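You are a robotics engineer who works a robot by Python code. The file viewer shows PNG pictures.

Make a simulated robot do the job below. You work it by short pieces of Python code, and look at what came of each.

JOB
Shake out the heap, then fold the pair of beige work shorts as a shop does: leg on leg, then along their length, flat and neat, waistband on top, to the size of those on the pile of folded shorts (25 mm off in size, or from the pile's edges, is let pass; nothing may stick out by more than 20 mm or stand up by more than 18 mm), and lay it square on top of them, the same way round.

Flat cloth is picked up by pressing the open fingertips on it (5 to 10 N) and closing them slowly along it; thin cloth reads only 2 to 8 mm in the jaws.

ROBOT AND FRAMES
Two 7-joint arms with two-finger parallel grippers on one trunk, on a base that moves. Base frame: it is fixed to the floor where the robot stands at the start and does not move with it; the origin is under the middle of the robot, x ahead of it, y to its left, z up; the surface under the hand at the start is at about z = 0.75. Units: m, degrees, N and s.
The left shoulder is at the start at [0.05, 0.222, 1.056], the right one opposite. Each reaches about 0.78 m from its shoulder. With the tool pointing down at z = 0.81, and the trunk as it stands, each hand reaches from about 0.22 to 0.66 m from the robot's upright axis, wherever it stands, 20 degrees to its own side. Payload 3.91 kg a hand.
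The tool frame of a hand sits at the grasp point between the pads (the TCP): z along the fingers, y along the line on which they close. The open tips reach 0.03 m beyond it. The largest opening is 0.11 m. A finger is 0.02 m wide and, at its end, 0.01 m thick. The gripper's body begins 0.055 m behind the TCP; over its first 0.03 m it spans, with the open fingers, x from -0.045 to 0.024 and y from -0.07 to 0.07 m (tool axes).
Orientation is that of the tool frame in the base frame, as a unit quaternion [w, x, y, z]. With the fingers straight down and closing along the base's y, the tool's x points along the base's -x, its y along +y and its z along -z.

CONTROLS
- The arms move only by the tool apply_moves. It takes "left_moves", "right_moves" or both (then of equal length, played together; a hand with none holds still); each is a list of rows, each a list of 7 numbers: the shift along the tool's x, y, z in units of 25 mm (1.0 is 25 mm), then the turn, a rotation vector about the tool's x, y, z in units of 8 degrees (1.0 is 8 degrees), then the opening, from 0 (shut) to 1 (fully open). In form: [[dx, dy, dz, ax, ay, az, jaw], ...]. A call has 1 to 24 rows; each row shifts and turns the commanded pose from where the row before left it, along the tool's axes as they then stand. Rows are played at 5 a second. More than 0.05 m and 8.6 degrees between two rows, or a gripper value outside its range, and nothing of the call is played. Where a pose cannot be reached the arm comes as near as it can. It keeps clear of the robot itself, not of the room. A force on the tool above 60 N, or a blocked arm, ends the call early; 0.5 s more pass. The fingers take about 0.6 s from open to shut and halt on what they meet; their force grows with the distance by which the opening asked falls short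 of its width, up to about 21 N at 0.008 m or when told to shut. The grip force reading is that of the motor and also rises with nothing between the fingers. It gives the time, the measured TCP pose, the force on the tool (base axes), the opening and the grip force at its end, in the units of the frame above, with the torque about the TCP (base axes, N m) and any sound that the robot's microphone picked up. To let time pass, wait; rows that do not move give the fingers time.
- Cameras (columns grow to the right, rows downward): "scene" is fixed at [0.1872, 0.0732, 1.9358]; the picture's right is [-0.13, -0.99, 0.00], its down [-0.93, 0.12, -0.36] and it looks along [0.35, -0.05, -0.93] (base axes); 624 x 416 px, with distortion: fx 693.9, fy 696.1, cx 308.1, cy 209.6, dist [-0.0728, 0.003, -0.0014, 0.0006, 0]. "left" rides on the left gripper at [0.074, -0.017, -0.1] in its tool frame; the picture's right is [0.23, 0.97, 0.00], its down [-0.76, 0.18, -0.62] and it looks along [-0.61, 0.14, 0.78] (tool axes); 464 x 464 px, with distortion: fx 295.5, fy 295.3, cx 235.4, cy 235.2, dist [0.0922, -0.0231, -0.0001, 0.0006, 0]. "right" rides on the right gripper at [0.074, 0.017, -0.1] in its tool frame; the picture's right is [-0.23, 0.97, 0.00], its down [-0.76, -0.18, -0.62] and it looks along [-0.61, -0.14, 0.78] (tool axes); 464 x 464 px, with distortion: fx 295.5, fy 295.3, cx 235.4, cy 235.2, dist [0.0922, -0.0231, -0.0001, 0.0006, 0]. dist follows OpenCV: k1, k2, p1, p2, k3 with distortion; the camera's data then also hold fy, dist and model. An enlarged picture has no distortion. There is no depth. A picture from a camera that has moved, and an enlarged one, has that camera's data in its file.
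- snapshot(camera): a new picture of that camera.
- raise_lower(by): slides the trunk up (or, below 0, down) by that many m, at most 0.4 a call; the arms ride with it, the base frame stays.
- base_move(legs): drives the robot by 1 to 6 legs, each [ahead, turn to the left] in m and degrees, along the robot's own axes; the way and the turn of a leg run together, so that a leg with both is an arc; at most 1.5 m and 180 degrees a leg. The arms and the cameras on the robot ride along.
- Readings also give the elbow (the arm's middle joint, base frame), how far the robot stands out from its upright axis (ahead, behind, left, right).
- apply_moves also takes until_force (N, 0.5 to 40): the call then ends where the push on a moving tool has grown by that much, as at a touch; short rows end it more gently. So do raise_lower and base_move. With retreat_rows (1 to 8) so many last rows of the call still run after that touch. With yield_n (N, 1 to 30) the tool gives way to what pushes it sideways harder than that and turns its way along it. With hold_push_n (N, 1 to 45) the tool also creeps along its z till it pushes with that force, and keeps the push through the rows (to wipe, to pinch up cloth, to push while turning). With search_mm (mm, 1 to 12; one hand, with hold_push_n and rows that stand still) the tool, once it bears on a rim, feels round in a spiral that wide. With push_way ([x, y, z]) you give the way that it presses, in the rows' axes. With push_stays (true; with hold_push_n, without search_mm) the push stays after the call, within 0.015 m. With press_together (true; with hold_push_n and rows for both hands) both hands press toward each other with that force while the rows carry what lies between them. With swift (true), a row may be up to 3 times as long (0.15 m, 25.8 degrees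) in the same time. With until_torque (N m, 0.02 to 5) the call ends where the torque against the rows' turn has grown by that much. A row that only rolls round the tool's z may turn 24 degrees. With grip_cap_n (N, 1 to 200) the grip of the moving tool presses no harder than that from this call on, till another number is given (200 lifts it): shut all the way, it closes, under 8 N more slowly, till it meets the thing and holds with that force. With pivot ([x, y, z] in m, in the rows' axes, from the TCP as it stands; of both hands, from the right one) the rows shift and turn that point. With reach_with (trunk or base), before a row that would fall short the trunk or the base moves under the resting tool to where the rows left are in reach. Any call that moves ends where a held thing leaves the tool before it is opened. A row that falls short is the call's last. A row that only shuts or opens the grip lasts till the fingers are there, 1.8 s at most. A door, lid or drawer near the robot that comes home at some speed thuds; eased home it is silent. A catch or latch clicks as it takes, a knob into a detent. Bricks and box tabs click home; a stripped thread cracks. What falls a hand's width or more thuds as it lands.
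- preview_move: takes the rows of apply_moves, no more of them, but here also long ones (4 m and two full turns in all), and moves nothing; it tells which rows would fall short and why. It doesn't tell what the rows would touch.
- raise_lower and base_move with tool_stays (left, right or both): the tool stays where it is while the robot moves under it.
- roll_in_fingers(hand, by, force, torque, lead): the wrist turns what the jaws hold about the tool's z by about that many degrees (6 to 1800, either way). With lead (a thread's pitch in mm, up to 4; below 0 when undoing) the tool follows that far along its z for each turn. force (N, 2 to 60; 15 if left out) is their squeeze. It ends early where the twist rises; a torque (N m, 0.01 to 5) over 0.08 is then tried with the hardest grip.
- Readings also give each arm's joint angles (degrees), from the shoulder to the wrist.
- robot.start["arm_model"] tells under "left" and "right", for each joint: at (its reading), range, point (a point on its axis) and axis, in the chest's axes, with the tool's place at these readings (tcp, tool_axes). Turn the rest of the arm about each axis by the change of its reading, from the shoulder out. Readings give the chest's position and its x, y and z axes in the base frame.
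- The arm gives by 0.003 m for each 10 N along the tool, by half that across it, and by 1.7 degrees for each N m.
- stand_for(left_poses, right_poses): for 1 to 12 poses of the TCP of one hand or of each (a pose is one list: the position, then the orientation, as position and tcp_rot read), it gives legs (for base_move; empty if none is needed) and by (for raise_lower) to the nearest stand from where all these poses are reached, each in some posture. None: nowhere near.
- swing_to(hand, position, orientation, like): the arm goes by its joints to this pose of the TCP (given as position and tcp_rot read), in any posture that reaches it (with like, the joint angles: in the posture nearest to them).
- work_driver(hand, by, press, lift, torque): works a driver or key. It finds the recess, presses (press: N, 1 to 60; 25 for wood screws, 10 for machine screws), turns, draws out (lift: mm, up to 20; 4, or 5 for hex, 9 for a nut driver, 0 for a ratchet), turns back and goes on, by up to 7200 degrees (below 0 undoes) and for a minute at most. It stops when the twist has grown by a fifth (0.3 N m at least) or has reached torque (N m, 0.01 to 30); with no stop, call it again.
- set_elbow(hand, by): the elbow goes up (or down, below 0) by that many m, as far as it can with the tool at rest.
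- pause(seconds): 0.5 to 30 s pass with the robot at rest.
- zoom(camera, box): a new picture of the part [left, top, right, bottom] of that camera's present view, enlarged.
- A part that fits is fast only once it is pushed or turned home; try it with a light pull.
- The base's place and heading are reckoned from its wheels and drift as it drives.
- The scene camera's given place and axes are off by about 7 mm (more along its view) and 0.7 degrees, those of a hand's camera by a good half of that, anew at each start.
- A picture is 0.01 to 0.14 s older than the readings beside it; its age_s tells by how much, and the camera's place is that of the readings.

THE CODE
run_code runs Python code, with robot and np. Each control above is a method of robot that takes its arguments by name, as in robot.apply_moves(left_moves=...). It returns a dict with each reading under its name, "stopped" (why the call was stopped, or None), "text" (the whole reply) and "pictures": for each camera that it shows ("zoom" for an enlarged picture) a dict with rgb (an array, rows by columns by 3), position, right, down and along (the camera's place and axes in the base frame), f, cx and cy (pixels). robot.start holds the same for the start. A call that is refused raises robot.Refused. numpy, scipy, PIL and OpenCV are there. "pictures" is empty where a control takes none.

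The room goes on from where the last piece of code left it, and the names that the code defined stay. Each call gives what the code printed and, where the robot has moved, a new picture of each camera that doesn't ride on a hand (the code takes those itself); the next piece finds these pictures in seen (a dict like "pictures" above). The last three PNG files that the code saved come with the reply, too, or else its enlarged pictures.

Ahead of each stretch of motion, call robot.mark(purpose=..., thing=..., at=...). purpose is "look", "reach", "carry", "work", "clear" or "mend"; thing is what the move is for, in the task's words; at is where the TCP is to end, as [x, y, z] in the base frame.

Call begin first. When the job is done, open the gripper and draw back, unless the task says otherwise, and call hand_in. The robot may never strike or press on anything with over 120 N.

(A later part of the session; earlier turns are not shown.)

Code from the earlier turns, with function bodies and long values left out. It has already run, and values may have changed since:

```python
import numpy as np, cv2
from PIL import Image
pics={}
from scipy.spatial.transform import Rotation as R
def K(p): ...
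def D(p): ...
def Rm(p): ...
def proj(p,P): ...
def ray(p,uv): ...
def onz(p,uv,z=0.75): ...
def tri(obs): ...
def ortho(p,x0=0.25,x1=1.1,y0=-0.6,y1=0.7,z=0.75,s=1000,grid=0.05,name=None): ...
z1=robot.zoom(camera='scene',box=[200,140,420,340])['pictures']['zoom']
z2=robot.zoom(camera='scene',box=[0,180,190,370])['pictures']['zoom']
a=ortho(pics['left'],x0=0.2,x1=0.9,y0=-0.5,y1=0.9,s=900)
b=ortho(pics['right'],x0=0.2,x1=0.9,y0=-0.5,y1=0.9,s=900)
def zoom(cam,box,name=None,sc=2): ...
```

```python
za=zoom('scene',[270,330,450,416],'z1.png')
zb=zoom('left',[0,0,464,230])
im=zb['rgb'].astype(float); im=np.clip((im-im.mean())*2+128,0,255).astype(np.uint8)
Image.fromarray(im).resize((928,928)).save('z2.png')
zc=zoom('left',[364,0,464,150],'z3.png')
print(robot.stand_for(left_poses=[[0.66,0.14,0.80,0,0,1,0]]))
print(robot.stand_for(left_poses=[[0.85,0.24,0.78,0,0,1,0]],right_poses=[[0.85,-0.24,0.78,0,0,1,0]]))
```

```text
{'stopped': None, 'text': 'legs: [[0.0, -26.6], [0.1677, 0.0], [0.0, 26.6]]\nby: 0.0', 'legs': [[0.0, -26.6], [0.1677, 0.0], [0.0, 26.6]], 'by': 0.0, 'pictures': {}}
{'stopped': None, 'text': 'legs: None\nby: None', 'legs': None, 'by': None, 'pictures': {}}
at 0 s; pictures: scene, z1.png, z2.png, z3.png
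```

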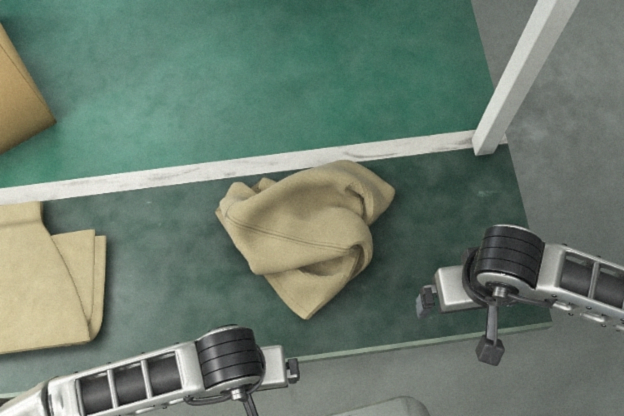

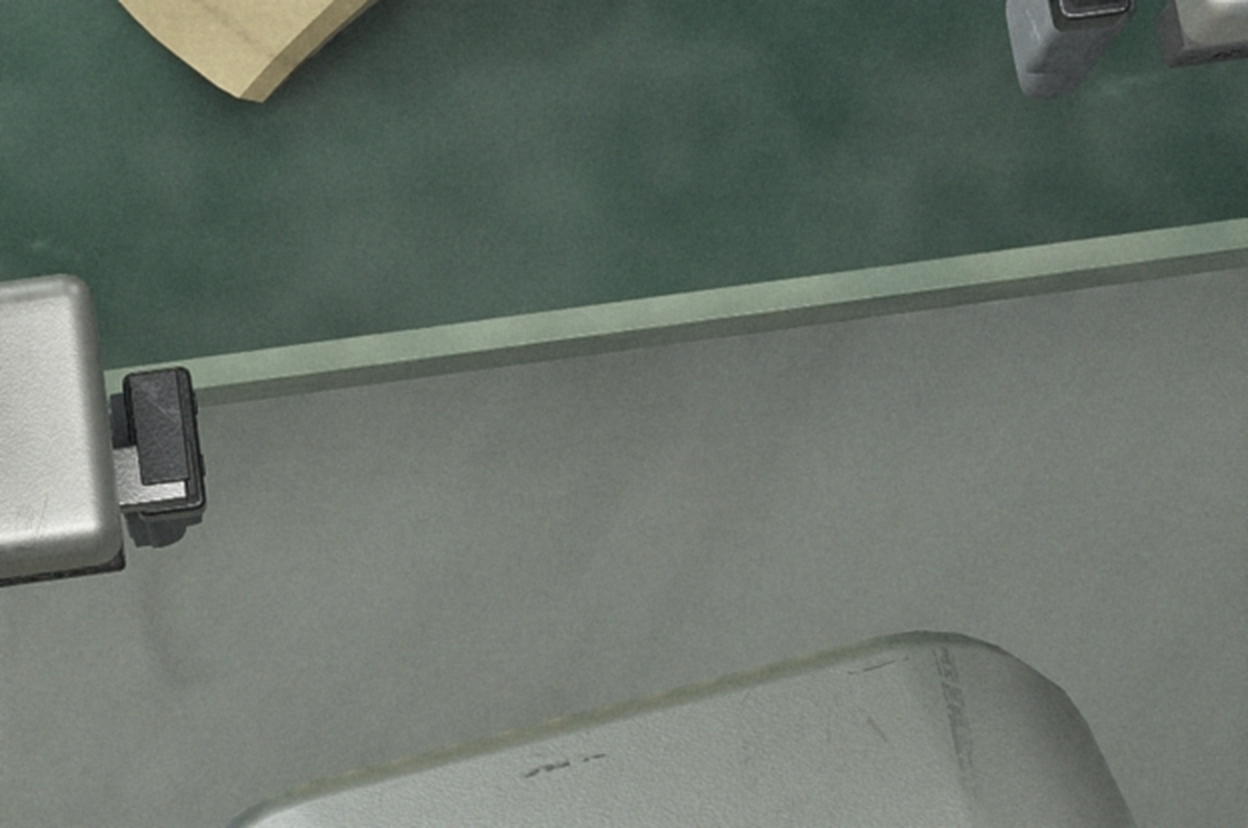

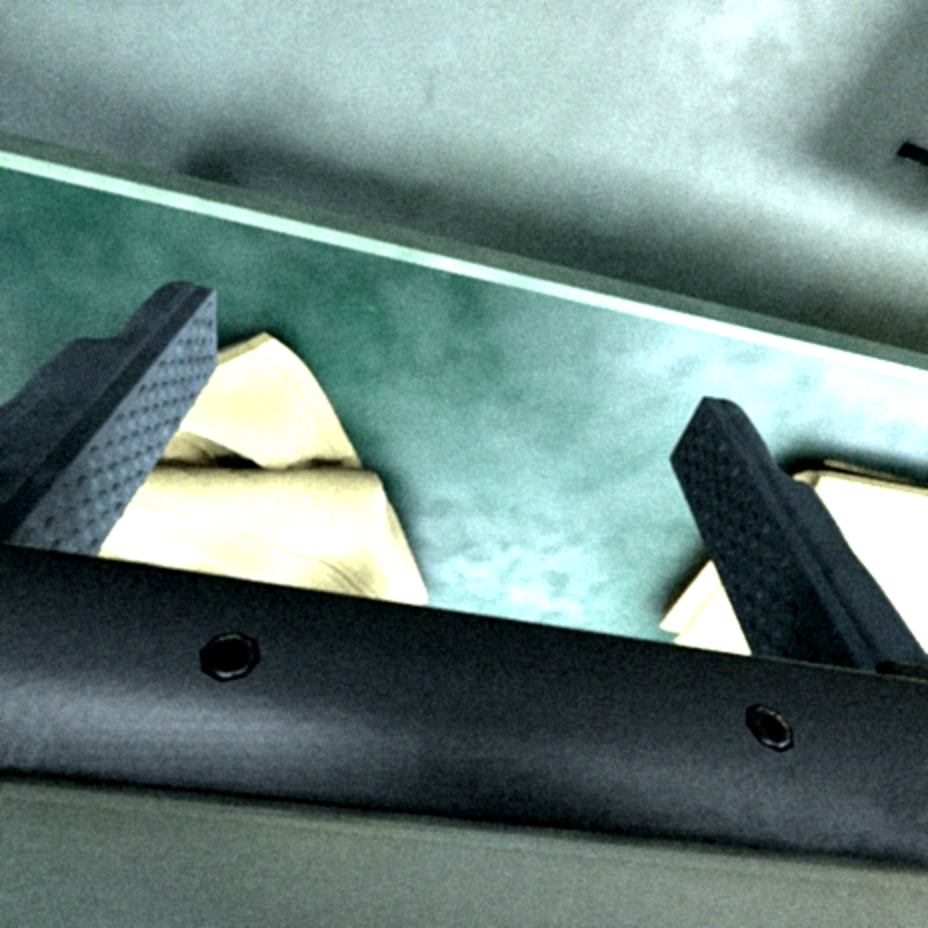

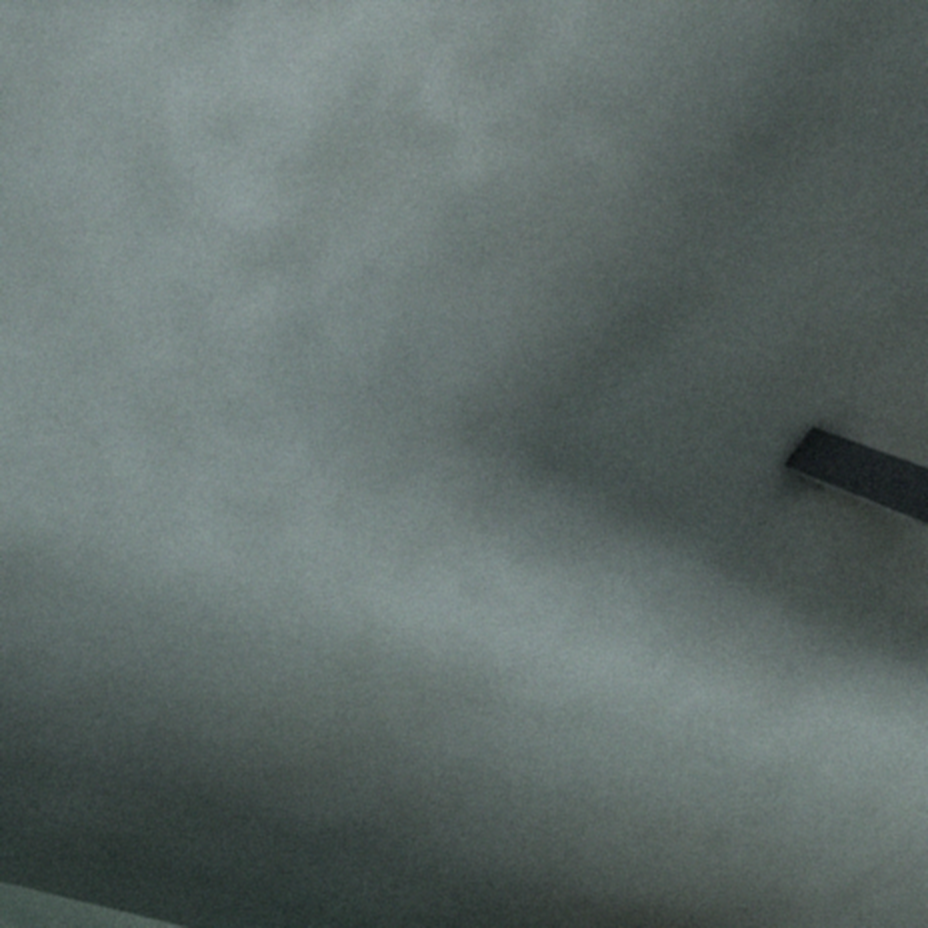

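```python
from scipy.spatial.transform import Slerp
from scipy.interpolate import CubicSpline, PchipInterpolator
S={'r':robot.start}
def upd(r):
    if 'left_position' in r: S['r']=r
    return r
def q2R(q): return R.from_quat([q[1],q[2],q[3],q[0]])
def R2q(r):
    q=r.as_quat(); return [float(q[3]),float(q[0]),float(q[1]),float(q[2])]
def pose(h):
    r=S['r']; return np.array(r[h+'_position'],float),q2R(r[h+'_tcp_rot'])
DOWN=q2R([0,0,1,0])
def ori(yaw=0,tilt=0,az=None):
    # fingers down, turned by yaw about z; then leaned by tilt so the tips point toward azimuth az (default: yaw)
    if az is None: az=yaw
    a=np.radians(az)
    return R.from_rotvec(np.radians(tilt)*np.array([np.sin(a),-np.cos(a),0]))*R.from_euler('z',yaw,degrees=True)*DOWN
def show(r):
    print('t',r.get('clock'),'stopped',r['stopped'],'base',r.get('robot x, y, heading'),'chest z',r['chest position'][2])
    for h in ('left','right'):
        Rr=q2R(r[h+'_tcp_rot']).as_matrix()
        print(' ',h,np.round(r[h+'_position'],4),'z',np.round(Rr[:,2],2),'y',np.round(Rr[:,1],2),'F',r[h+'_contact_force'],'w',r[h+'_grip_width'],'gf',r[h+'_gripper_force'],'q',r[h+'_joint angles'],'el',r[h+'_elbow'])
def snap(c,name=None,sc=2):
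    p=robot.snapshot(camera=c)['pictures'][c]
    if name:
        im=Image.fromarray(p['rgb']); im.resize((int(im.width*sc),int(im.height*sc)),Image.LANCZOS).save(name)
    return p
s0=pics['scene']
robot.mark(purpose='reach',thing='heap of shorts',at=[0.37,0.137,1.0])
r=upd(robot.base_move(legs=[[0.06,0]])); print(r['text'])
s1=snap('scene','s.png')
l1=snap('left','l.png')
```

```text
clock: 1.2
left_position: [0.3735, 0.1367, 1.0027]
left_tcp_rot: [0.0, 0.0, 1.0, -0.001]
left_contact_force: [2.5, -1.0, 0.7]
left_moment: [0.21, 0.35, 0.01]
left_grip_width: 0.1099
left_gripper_force: 0.1
left_joint angles: [112.7, 44.5, -84.8, 124.6, -64.4, 97.7, -97.3]
left_elbow: [0.319, 0.416, 1.145]
right_position: [0.4286, -0.1655, 1.0528]
right_tcp_rot: [-0.001, 0.001, 1.0, -0.001]
right_contact_force: [0.0, -0.2, -1.0]
right_moment: [-0.08, -0.07, 0.1]
right_grip_width: 0.1099
right_gripper_force: 0.0
right_joint angles: [128.0, 43.9, -99.3, 108.9, -58.7, 97.9, -115.1]
right_elbow: [0.292, -0.415, 1.194]
trunk travel left (down, up): [-0.298, 0.184]
robot x, y, heading: [0.0601, -0.0017, 0.1]
stands out: [0.41, 0.29, 0.48, 0.48]
chest position: [0.0609, -0.0, 1.0563]
chest axes: [[1.0, -0.0007, -0.0002], [0.0007, 1.0, 0.0], [0.0002, 0.0, 1.0]]
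at 1 s; pictures: scene, s.png, l.png
```

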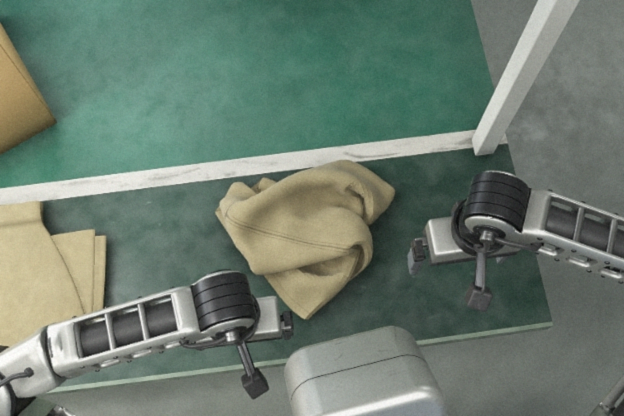

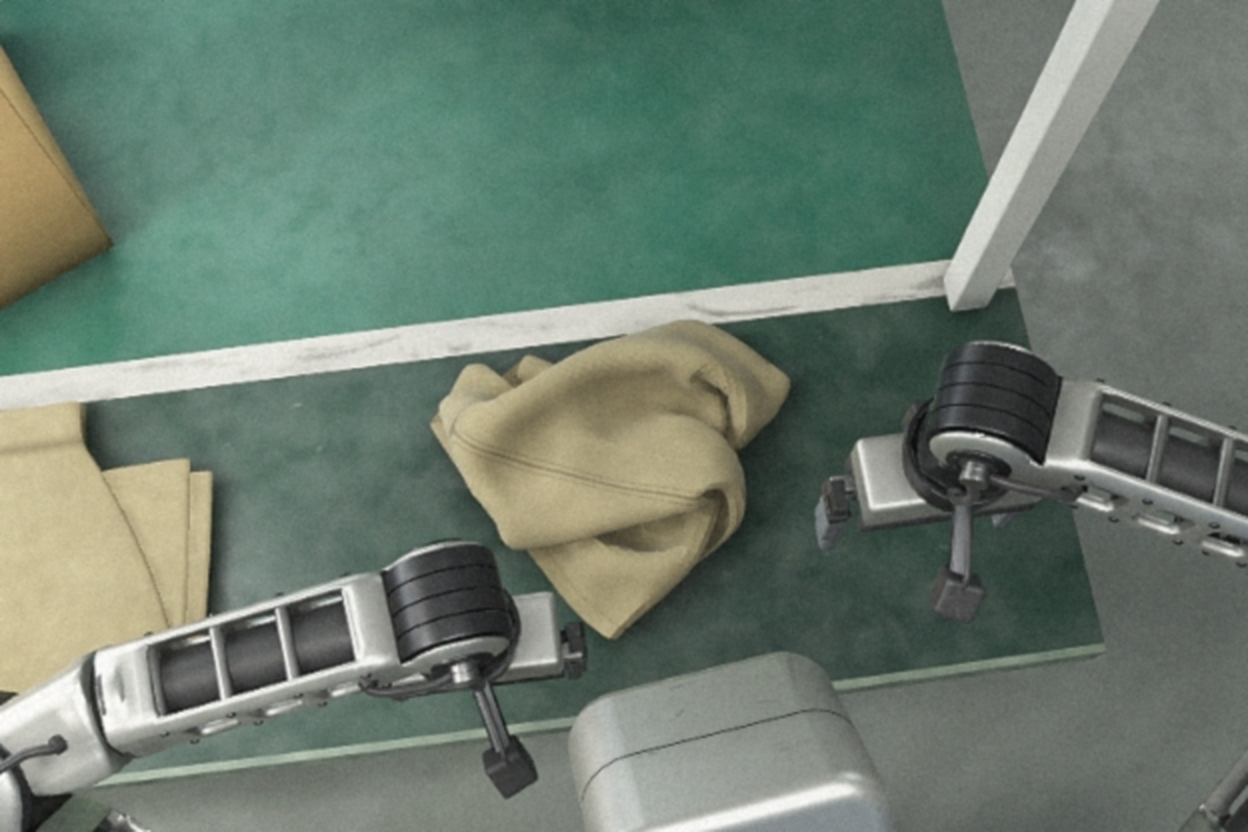

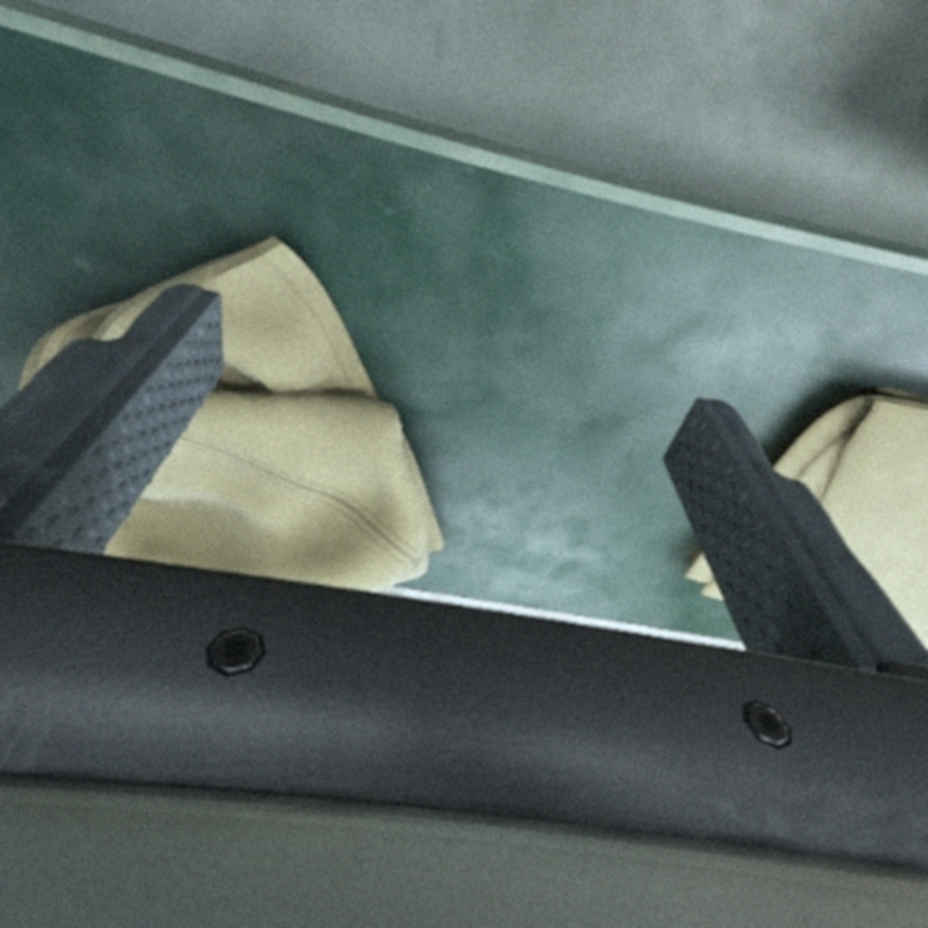

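```python
za=zoom('scene',[205,165,309,235],'z1.png')
zl=zoom('left',[150,215,240,305],'z2.png')
```

```text
at 1 s; pictures: z1.png, z2.png
```

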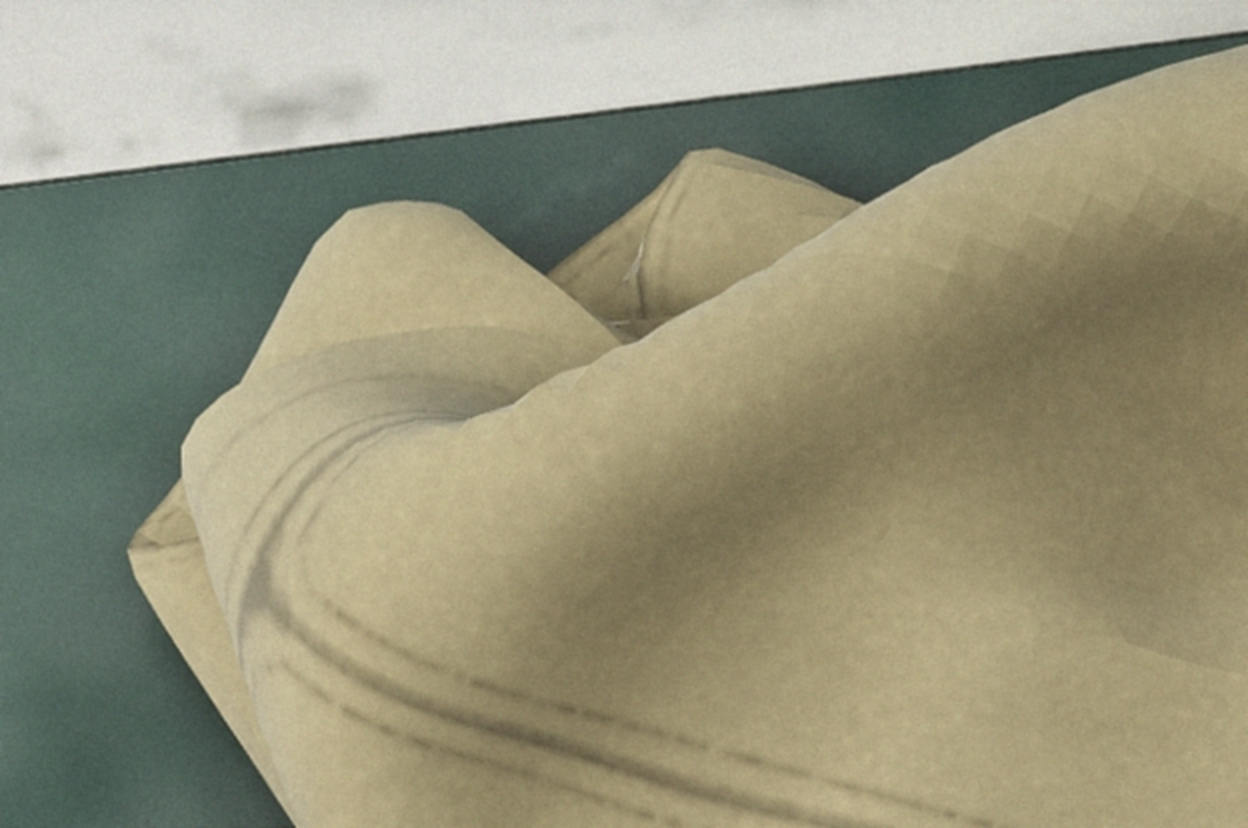

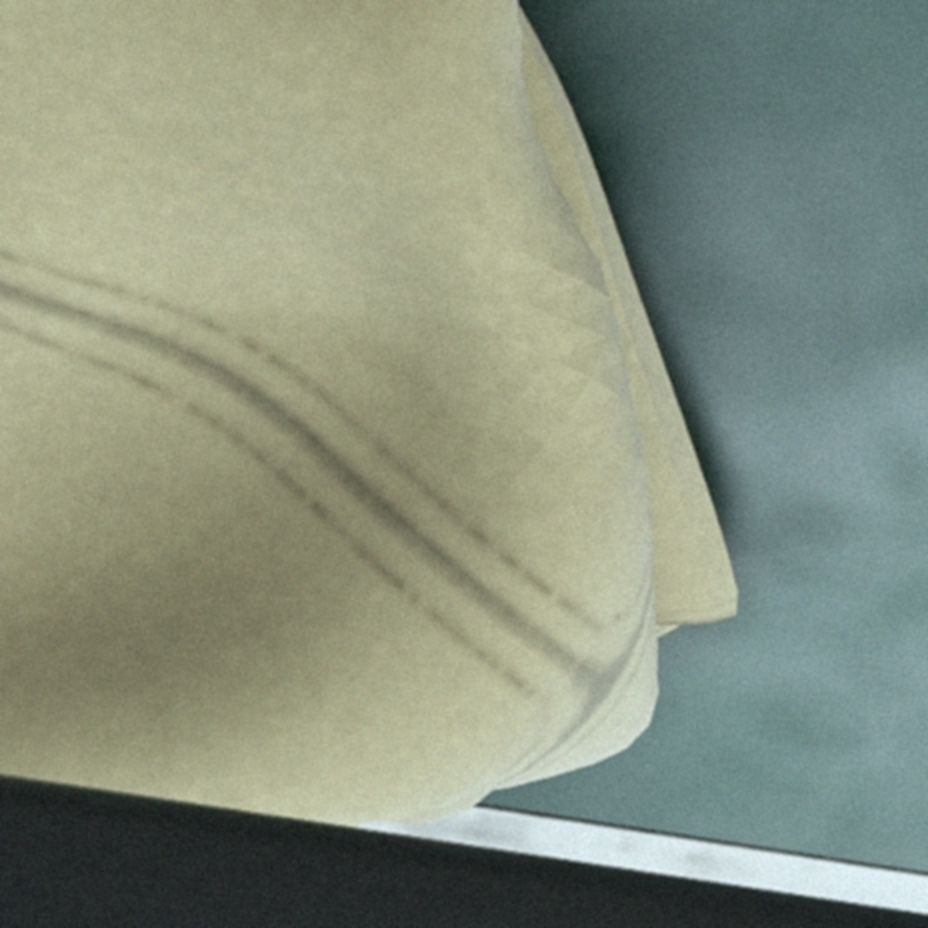

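```python
h=lambda *a: np.array(a,float)/2-0.25
print('T',tri([(za,h(258,595)),(zl,h(598,678))]))
print('hem corner',tri([(za,h(129,551)),(zl,h(737,612))]), onz(za,h(129,551),0.757), onz(zl,h(737,612),0.757))
print('wb',tri([(za,h(184,445)),(zl,h(652,722))]))
print('near hem',tri([(s1,h(614,638)),(l1,h(275,238)),(pics['left'],h(274,339)),(pics['right'],h(843,169))]))
print('fold corner',tri([(s1,h(512,546)),(l1,h(397,408)),(pics['left'],h(383,476))]))
for z in (0.76,0.78,0.80): print(z,onz(za,[h(400,200),h(700,150)],z))
print('table corner',tri([(s0,h(1103,645)),(pics['right'],h(141,232))]))
print('head',)
```

```text
T (array([0.62504778, 0.15633553, 0.80072752]), [array([ 8.9, -1.3]), array([9.1, 1.5])])
hem corner (array([0.65183743, 0.17955096, 0.75694775]), [array([ 5.5, -1.2]), array([5.2, 0.6])]) [[0.65163551 0.18123188 0.757     ]] [[0.65192041 0.17785076 0.757     ]]
wb (array([0.66063331, 0.16824214, 0.77517677]), [array([ 5.2, -0.9]), array([5. , 0.7])])
near hem (array([0.4283126 , 0.03972822, 0.76392365]), [array([2. , 2.7]), array([1.8, 2.2]), array([1. , 1.2]), array([-0.6,  2. ])])
fold corner (array([0.52868995, 0.11920498, 0.75183771]), [array([0.8, 0.2]), array([0.1, 0.9]), array([ 0.7, -0.3])])
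0.76 [[0.70307615 0.1341546  0.76      ]
 [0.70528451 0.08695917 0.76      ]]
0.78 [[0.69430125 0.13311778 0.78      ]
 [0.69647205 0.08672513 0.78      ]]
0.8 [[0.68552636 0.13208096 0.8       ]
 [0.68765959 0.0864911  0.8       ]]
table corner (array([ 0.36449761, -0.36780048,  0.77875072]), [array([0.5, 1.5]), array([1.4, 2.2])])
head
at 1 s; pictures: none, as the robot has not moved
```

```python
JAW={'left':1.0,'right':1.0}
def plan(left=None,right=None,v=0.04,w=7.5,n=None,ease=0.25,spline=True,start=None):
    W={}
    for hn,wp in (('left',left),('right',right)):
        if wp is None: continue
        p,rot=pose(hn) if start is None else start[hn][:2]
        L=[(np.array(p,float),rot,JAW[hn] if start is None else start[hn][2])]
        for a in wp:
            a=list(a)+[None]*(3-len(a))
            L.append((L[-1][0] if a[0] is None else np.array(a[0],float),L[-1][1] if a[1] is None else a[1],L[-1][2] if a[2] is None else a[2]))
        W[hn]=L
    m=len(next(iter(W.values())))
    assert all(len(L)==m for L in W.values())
    seg=[max(max(np.linalg.norm(L[i+1][0]-L[i][0])/v,np.degrees((L[i][1].inv()*L[i+1][1]).magnitude())/w,0.3) for L in W.values()) for i in range(m-1)]
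    T=np.r_[0,np.cumsum(seg)]
    N=n or max(1,int(np.ceil(T[-1]/(1-ease*0.6))))
    while True:
        u=(np.arange(N)+0.5)/N
        vel=np.ones(N) if ease==0 else np.minimum(1,0.35+0.65*np.minimum(u,1-u)/ease)
        t=np.r_[0,np.cumsum(vel)]/vel.sum()*T[-1]; t[-1]=T[-1]
        out={};ok=True;poses={}
        for hn,L in W.items():
            P=np.array([a[0] for a in L])
            Pp=PchipInterpolator(T,P)(t) if (spline and m>2) else np.stack([np.interp(t,T,P[:,k]) for k in range(3)],1)
            Rs=Slerp(T,R.concatenate([a[1] for a in L]))(np.clip(t,0,T[-1]))
            J=np.interp(t,T,[a[2] for a in L])
            rows=[]
            for i in range(N):
                d=Rs[i].inv().apply(Pp[i+1]-Pp[i]); a=np.degrees((Rs[i].inv()*Rs[i+1]).as_rotvec())
                if np.linalg.norm(d)>max(0.0495,v*1.2 if v>0.05 else 0) or np.linalg.norm(a)>max(8.5,w*1.2 if w>8.6 else 0): ok=False
                rows.append([*(d/0.025),*(a/8),float(np.clip(J[i+1],0,1))])
            out[hn+'_moves']=[[float(x) for x in rr] for rr in rows]; poses[hn]=(Pp,Rs)
        if ok: break
        N+=1
    S['poses']=poses
    return out
def prev(pl):
    N=len(next(iter(pl.values())))
    r=robot.preview_move(**{k:v[:24] for k,v in pl.items()}); print(N,'rows:',r['text']); return r
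def play(pl,quiet=False,**kw):
    N=len(next(iter(pl.values())))
    k=int(np.ceil(N/24)); cuts=np.linspace(0,N,k+1).round().astype(int)
    for a,b in zip(cuts[:-1],cuts[1:]):
        r=upd(robot.apply_moves(**{kk:v[a:b] for kk,v in pl.items()},**kw))
        for kk,v in pl.items(): JAW[kk[:-6]]=v[b-1][6]
        if r['stopped']: break
    if not quiet: show(r)
    S['text']=r['text']
    extra=[l for l in r['text'].split('\n') if not l.startswith(('left_','right_','clock','chest','trunk','robot x','stands'))]
    if extra: print(extra)
    return r
G=np.array([0.625,0.153,0.800])
pl=plan(left=[((0.55,0.148,0.97),ori(-13),0.8),(G+[0,0,0.085],ori(-19),0.68)])
prev(pl)
robot.mark(purpose='reach',thing='waistband of the shorts in the heap',at=list(G))
r=play(pl)
l2=snap('left','l.png')
```

```text
9 rows: every row is in reach
t 3.5 stopped None base [0.0603, -0.0017, 0.1] chest z 1.056
  left [0.6257 0.1532 0.885 ] z [-0. -0. -1.] y [ 0.33  0.94 -0.  ] F [1.2, 0.2, -0.2] w 0.0737 gf 0.0 q [94.0, 23.5, -93.6, 63.3, -85.8, 89.8, -159.3] el [0.392, 0.322, 1.074]
  right [ 0.4287 -0.1656  1.0529] z [-0. -0. -1.] y [ 0.  1. -0.] F [0.4, -0.1, -0.5] w 0.1099 gf 0.1 q [128.0, 43.9, -99.3, 108.9, -58.7, 97.9, -115.2] el [0.292, -0.415, 1.194]
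["left joints allow a turn about the tool's z of: [10.0, -330.0]"]
at 4 s; pictures: scene, l.png
```

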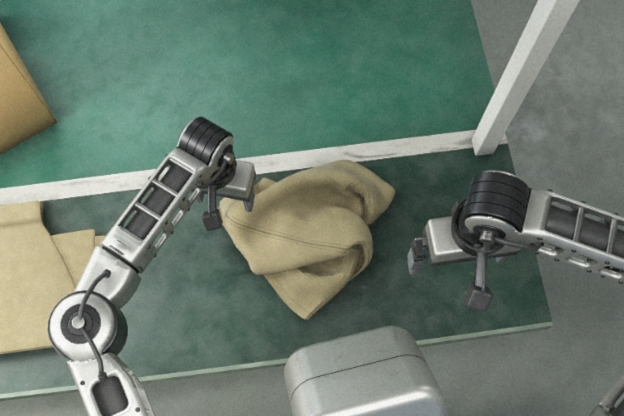

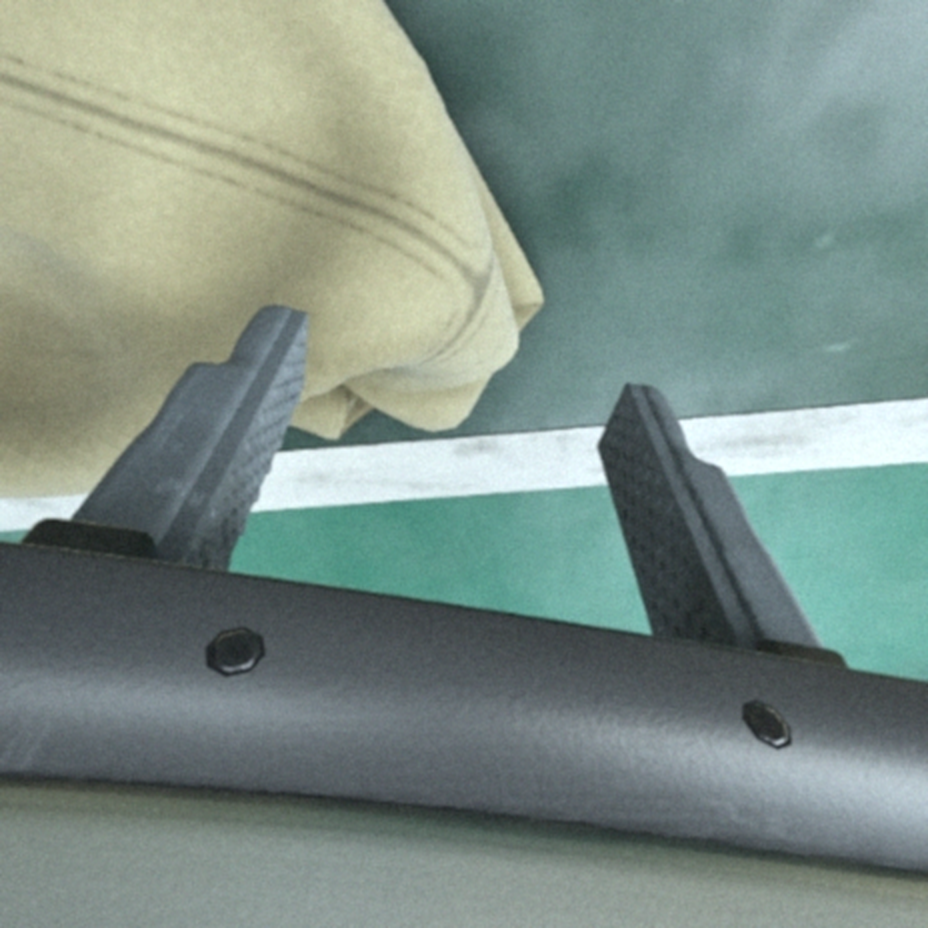

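```python
print('T',tri([(za,h(258,595)),(zl,h(598,678)),(l2,h(482,280))]))
print('wb',tri([(za,h(184,445)),(zl,h(652,722)),(l2,h(517,345))]))
print('peak',tri([(za,h(400,202)),(l2,h(440,430))]))
print('corner',tri([(za,h(700,150)),(l2,h(336,438))]))
print('hem',tri([(za,h(129,551)),(zl,h(737,612)),(l2,h(542,302))]))
AM=robot.start['arm_model']
def fk(hn,q):
    m=AM[hn]; Rr=np.eye(3); t=np.zeros(3); pts=[];axs=[]
    for i in range(7):
        a=np.array(m['axis'][i]); a=a/np.linalg.norm(a); p=np.array(m['point'][i])
        pts.append(Rr@p+t); axs.append(Rr@a)
        Q=cv2.Rodrigues(a*np.radians(q[i]-m['at'][i]))[0]
        t=Rr@(p-Q@p)+t; Rr=Rr@Q
    return Rr@np.array(m['tcp'])+t, Rr@np.array(m['tool_axes']).T, np.array(pts), np.array(axs)
def chest(r=None):
    r=r or S['r']; return np.array(r['chest position']),np.array(r['chest axes']).T
def mkchest(x,y,hd,z): return np.array([x,y,z]),R.from_euler('z',hd,degrees=True).as_matrix()
def ik(hn,p,rot,q0,ch=None,it=60):
    c,C=ch or chest(); p=C.T@(np.array(p)-c); Rt=C.T@rot.as_matrix()
    rg=np.array(AM[hn]['range']); q=np.array(q0,float); mid=rg.mean(1); half=(rg[:,1]-rg[:,0])/2
    for k in range(it):
        x,Rr,pts,axs=fk(hn,q)
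        e=np.r_[p-x,0.2*cv2.Rodrigues(Rt@Rr.T)[0].ravel()]
        J=np.r_[np.cross(axs,x-pts).T,0.2*axs.T]
        u=(q-mid)/half; Wt=np.diag(1/(1+30*np.abs(u)**12))
        Ji=Wt@J.T@np.linalg.inv(J@Wt@J.T+1e-4*np.eye(6))
        dq=Ji@e+(np.eye(7)-Ji@J)@(-0.15*np.sign(u)*np.abs(u)**7)*(k<it-15)
        dq*=min(1,0.25/np.abs(dq).max()) if np.abs(dq).max()>0 else 1
        q=np.clip(q+np.degrees(dq),rg[:,0]+2,rg[:,1]-2)
    x,Rr,pts,axs=fk(hn,q)
    return q,np.linalg.norm(p-x),np.degrees(np.linalg.norm(cv2.Rodrigues(Rt@Rr.T)[0])),c+C@pts[3]
c,C=chest(); x,Rr,_,_=fk('left',S['r']['left_joint angles']); print(c+C@x,pose('left')[0])
```

```text
T (array([0.62029852, 0.15610661, 0.8050527 ]), [array([9.6, 8.4]), array([10.2,  1.5]), array([-0.3,  5.1])])
wb (array([0.65675351, 0.1675599 , 0.77805524]), [array([7.4, 7.1]), array([ 4.6, -0.9]), array([1. , 3.8])])
peak (array([0.69825387, 0.13234369, 0.76704782]), [array([5.3, 3.6]), array([1.7, 1.3])])
corner (array([0.69911474, 0.08533512, 0.76759779]), [array([6. , 7.7]), array([2.1, 2.7])])
hem (array([0.6477645 , 0.17874106, 0.76071866]), [array([7.7, 6.5]), array([4.9, 0. ]), array([0.8, 3.3])])
[0.6260269  0.15338072 0.88513276] [0.6257 0.1532 0.885 ]
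at 4 s; pictures: none, as the robot has not moved
```

```python
G=np.array([0.626,0.154,0.801])
robot.mark(purpose='reach',thing='waistband of the shorts in the heap',at=list(G))
pl=plan(left=[(G,ori(-19),0.68)],v=0.03)
pl['left_moves']+= [[0,0,0,0,0,0,j] for j in (0.5,0.33,0.16,0,0)]
r=play(pl)
l3=snap('left','l.png')
```

```text
t 11.3 stopped None base [0.0603, -0.0017, 0.1] chest z 1.056
  left [0.6259 0.1538 0.8018] z [-0.  0. -1.] y [ 0.32  0.95 -0.  ] F [1.2, -1.2, 1.4] w 0.0081 gf 3.1 q [85.9, 22.7, -96.0, 61.6, -89.7, 81.6, -159.5] el [0.393, 0.318, 1.034]
  right [ 0.4286 -0.1657  1.0529] z [-0. -0. -1.] y [ 0.  1. -0.] F [0.2, 0.0, -0.1] w 0.1099 gf 0.1 q [128.0, 43.9, -99.3, 108.9, -58.7, 97.9, -115.2] el [0.292, -0.415, 1.194]
["left joints allow a turn about the tool's z of: [10.0, -330.0]"]
at 12 s; pictures: scene, l.png
```

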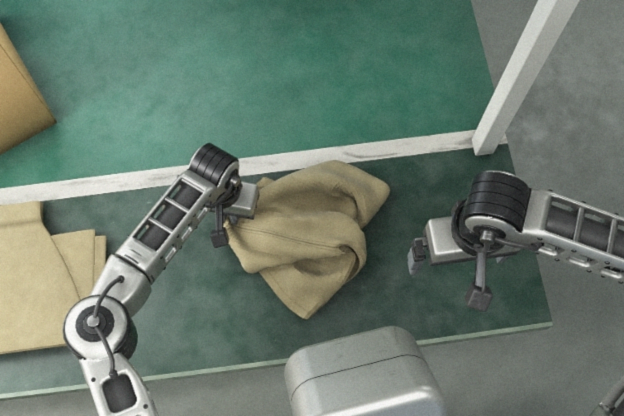

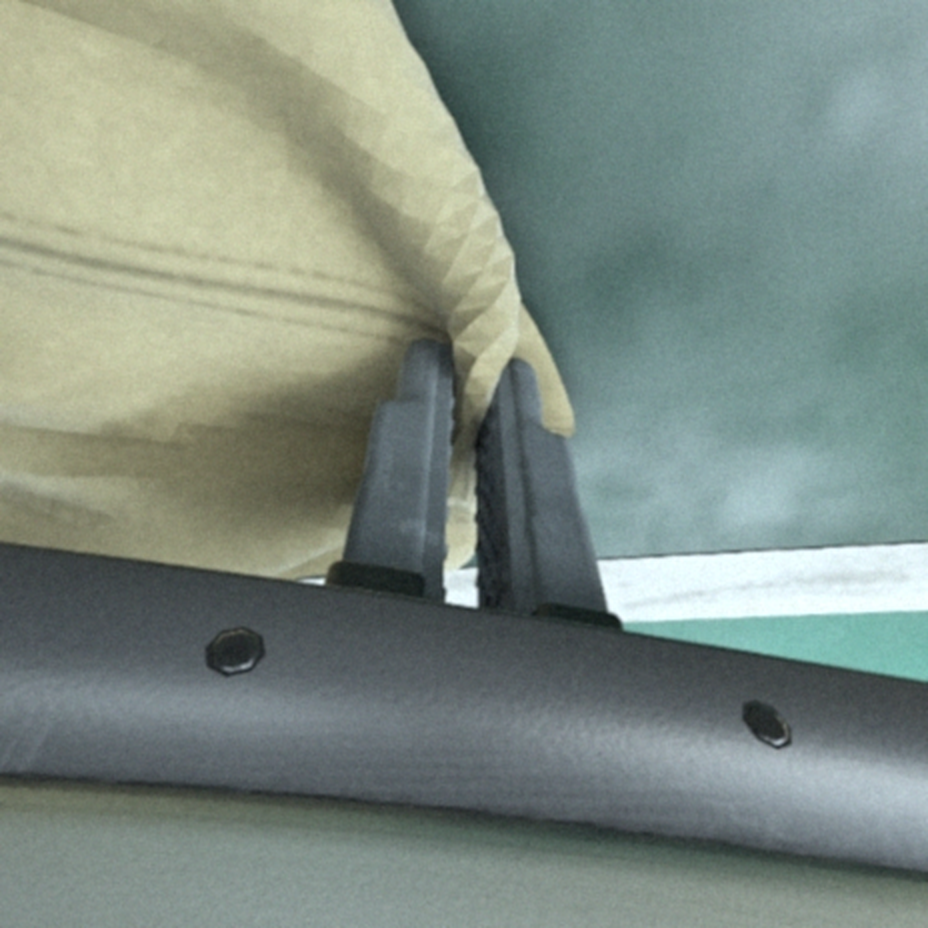

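```python
pl=plan(left=[((0.61,0.13,0.95),ori(0,8,-50),0),((0.58,0.09,1.15),ori(28,32,-45),0),((0.56,0.06,1.33),ori(50,55,-40),0)],v=0.035)
prev(pl)
q=S['r']['left_joint angles']
for p,rot in zip(*S['poses']['left']):
    q,e,a,el=ik('left',p,rot,q,it=25)
    print(np.round(p,2),np.round(q),round(e,3),round(a,1))
```

```text
19 rows: every row is in reach
[0.63 0.15 0.8 ] [  86.   23.  -96.   62.  -90.   82. -160.] 0.0 0.0
[0.62 0.15 0.82] [  87.   23.  -95.   63.  -89.   82. -157.] 0.0 0.0
[0.62 0.15 0.83] [  89.   24.  -94.   65.  -88.   84. -154.] 0.0 0.0
[0.62 0.15 0.86] [  91.   25.  -94.   68.  -87.   85. -150.] 0.0 0.0
[0.62 0.14 0.89] [  94.   26.  -94.   70.  -85.   85. -145.] 0.0 0.0
[0.61 0.14 0.92] [  98.   27.  -94.   72.  -82.   86. -140.] 0.0 0.0
[0.61 0.13 0.95] [ 103.   28.  -95.   73.  -79.   86. -134.] 0.0 0.0
[0.61 0.12 0.98] [ 106.   29.  -94.   75.  -76.   85. -129.] 0.0 0.0
[0.6  0.12 1.02] [ 110.   30.  -94.   77.  -74.   84. -123.] 0.0 0.0
[0.6  0.11 1.05] [ 113.   31.  -93.   79.  -72.   83. -117.] 0.0 0.0
[0.59 0.1  1.08] [ 116.   32.  -92.   79.  -70.   82. -112.] 0.0 0.0
[0.58 0.1  1.12] [ 119.   32.  -91.   80.  -70.   81. -106.] 0.0 0.0
[0.58 0.09 1.15] [ 122.   32.  -89.   79.  -69.   80. -100.] 0.0 0.0
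[0.58 0.08 1.18] [124.  31. -88.  78. -69.  79. -96.] 0.0 0.0
[0.57 0.08 1.21] [127.  31. -86.  77. -69.  78. -91.] 0.0 0.0
[0.57 0.07 1.25] [129.  30. -84.  75. -69.  77. -87.] 0.0 0.0
[0.57 0.07 1.27] [130.  29. -82.  73. -70.  77. -83.] 0.0 0.0
[0.56 0.07 1.3 ] [131.  28. -81.  71. -71.  77. -80.] 0.0 0.0
[0.56 0.06 1.32] [132.  27. -79.  69. -73.  76. -78.] 0.0 0.0
[0.56 0.06 1.33] [133.  26. -78.  68. -74.  77. -76.] 0.0 0.0
at 13 s; pictures: scene
```

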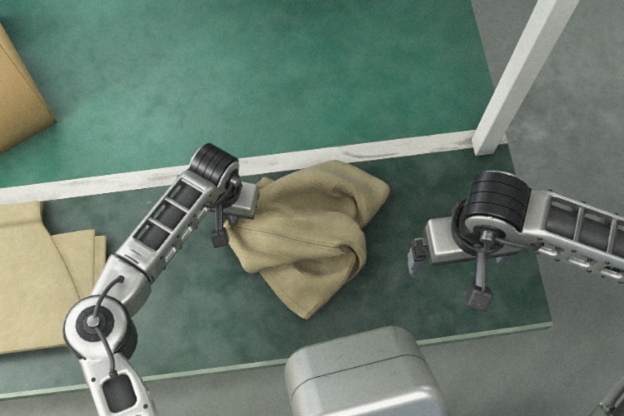

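```python
robot.mark(purpose='work',thing='shake out the heap: lift the shorts by the waistband',at=[0.56,0.06,1.33])
r=play(pl)
l3=snap('left','l.png'); s2=snap('scene','s.png'); r2=snap('right','r.png')
```

```text
t 17.3 stopped None base [0.0603, -0.0017, 0.1] chest z 1.0563
  left [0.5572 0.0594 1.3296] z [ 0.62 -0.53 -0.58] y [-0.44  0.37 -0.82] F [3.7, -2.3, -2.6] w 0.0051 gf 20.9 q [128.6, 24.8, -70.1, 68.3, -79.8, 80.5, -74.7] el [0.325, 0.33, 1.235]
  right [ 0.4288 -0.1656  1.0528] z [-0. -0. -1.] y [ 0.  1. -0.] F [-1.2, -0.8, 0.0] w 0.1099 gf 0.1 q [128.0, 44.0, -99.4, 108.9, -58.8, 97.9, -115.1] el [0.292, -0.415, 1.194]
["left joints allow a turn about the tool's z of: [90.0, -250.0]"]
at 20 s; pictures: scene, l.png, s.png, r.png
```

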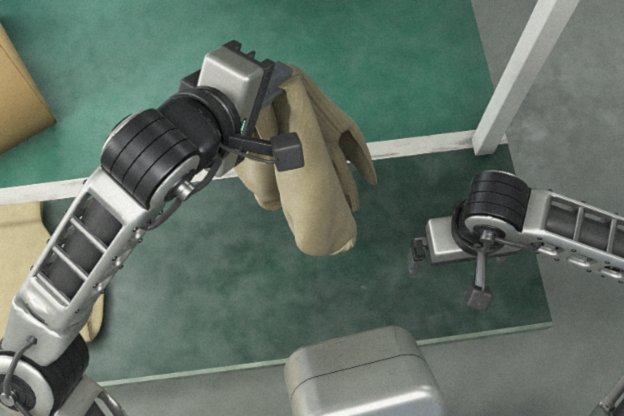

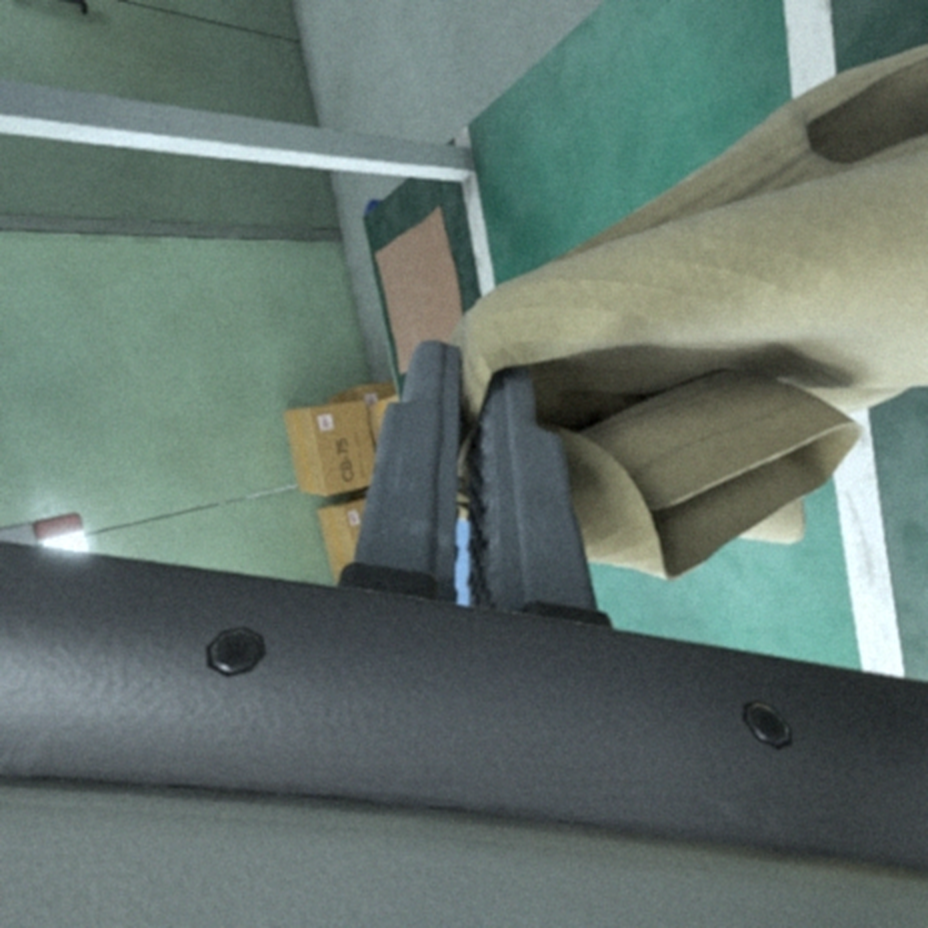

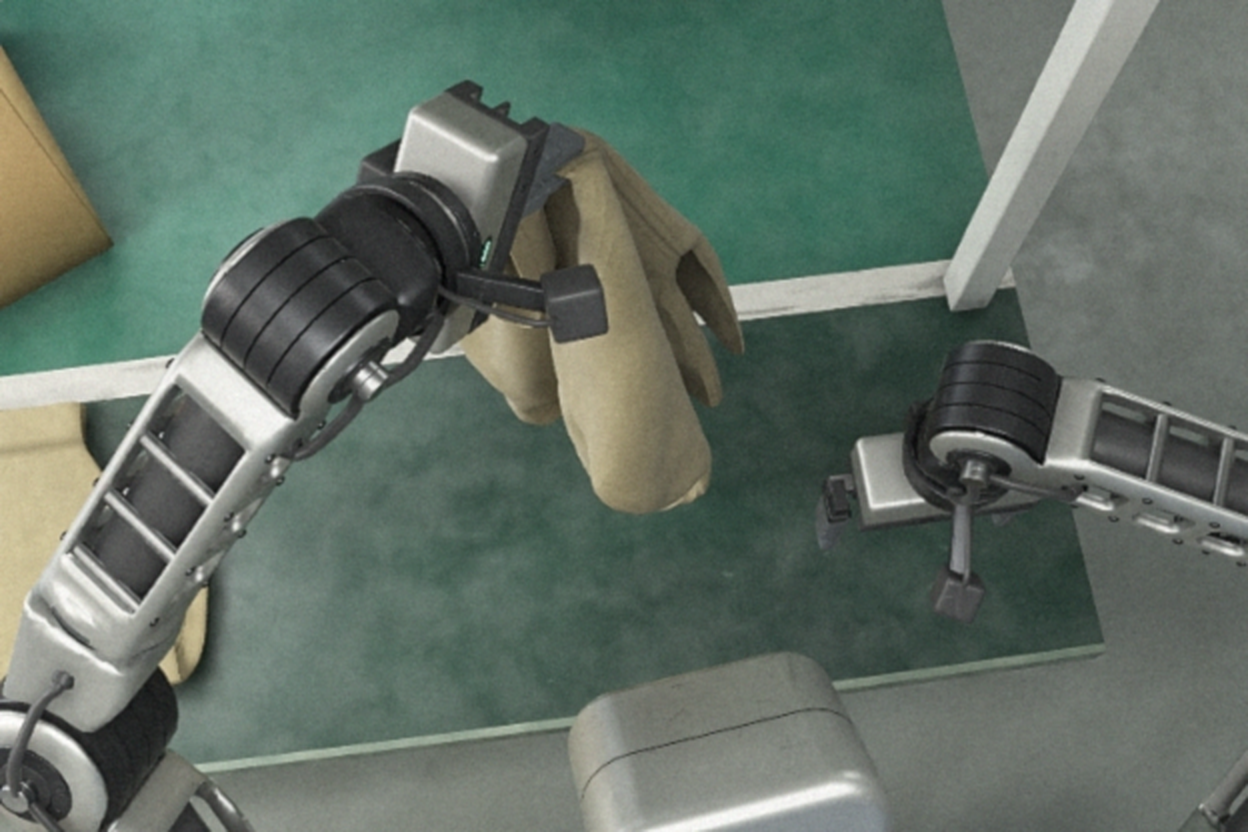

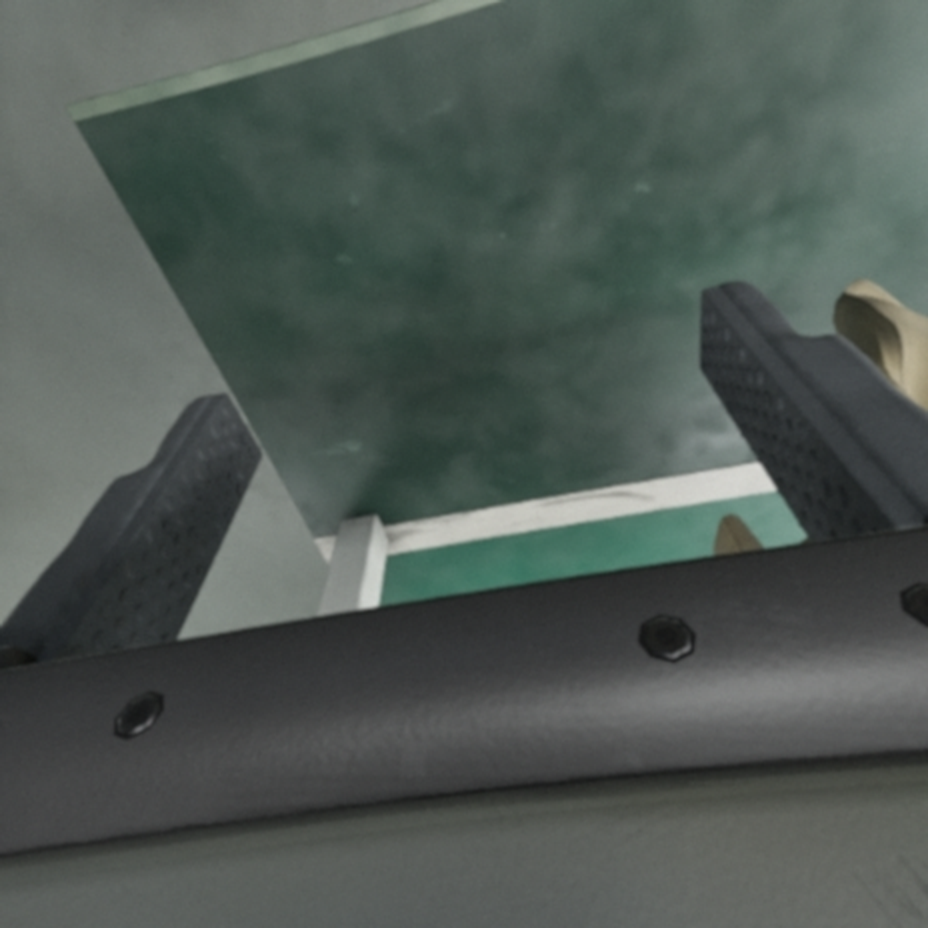

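```python
za=zoom('scene',[215,50,400,270],'z1.png')
zl=zoom('left',[240,110,464,334],'z2.png')
zl2=zoom('left',[240,0,464,200],'z3.png')
```

```text
at 24 s; pictures: z1.png, z2.png, z3.png
```

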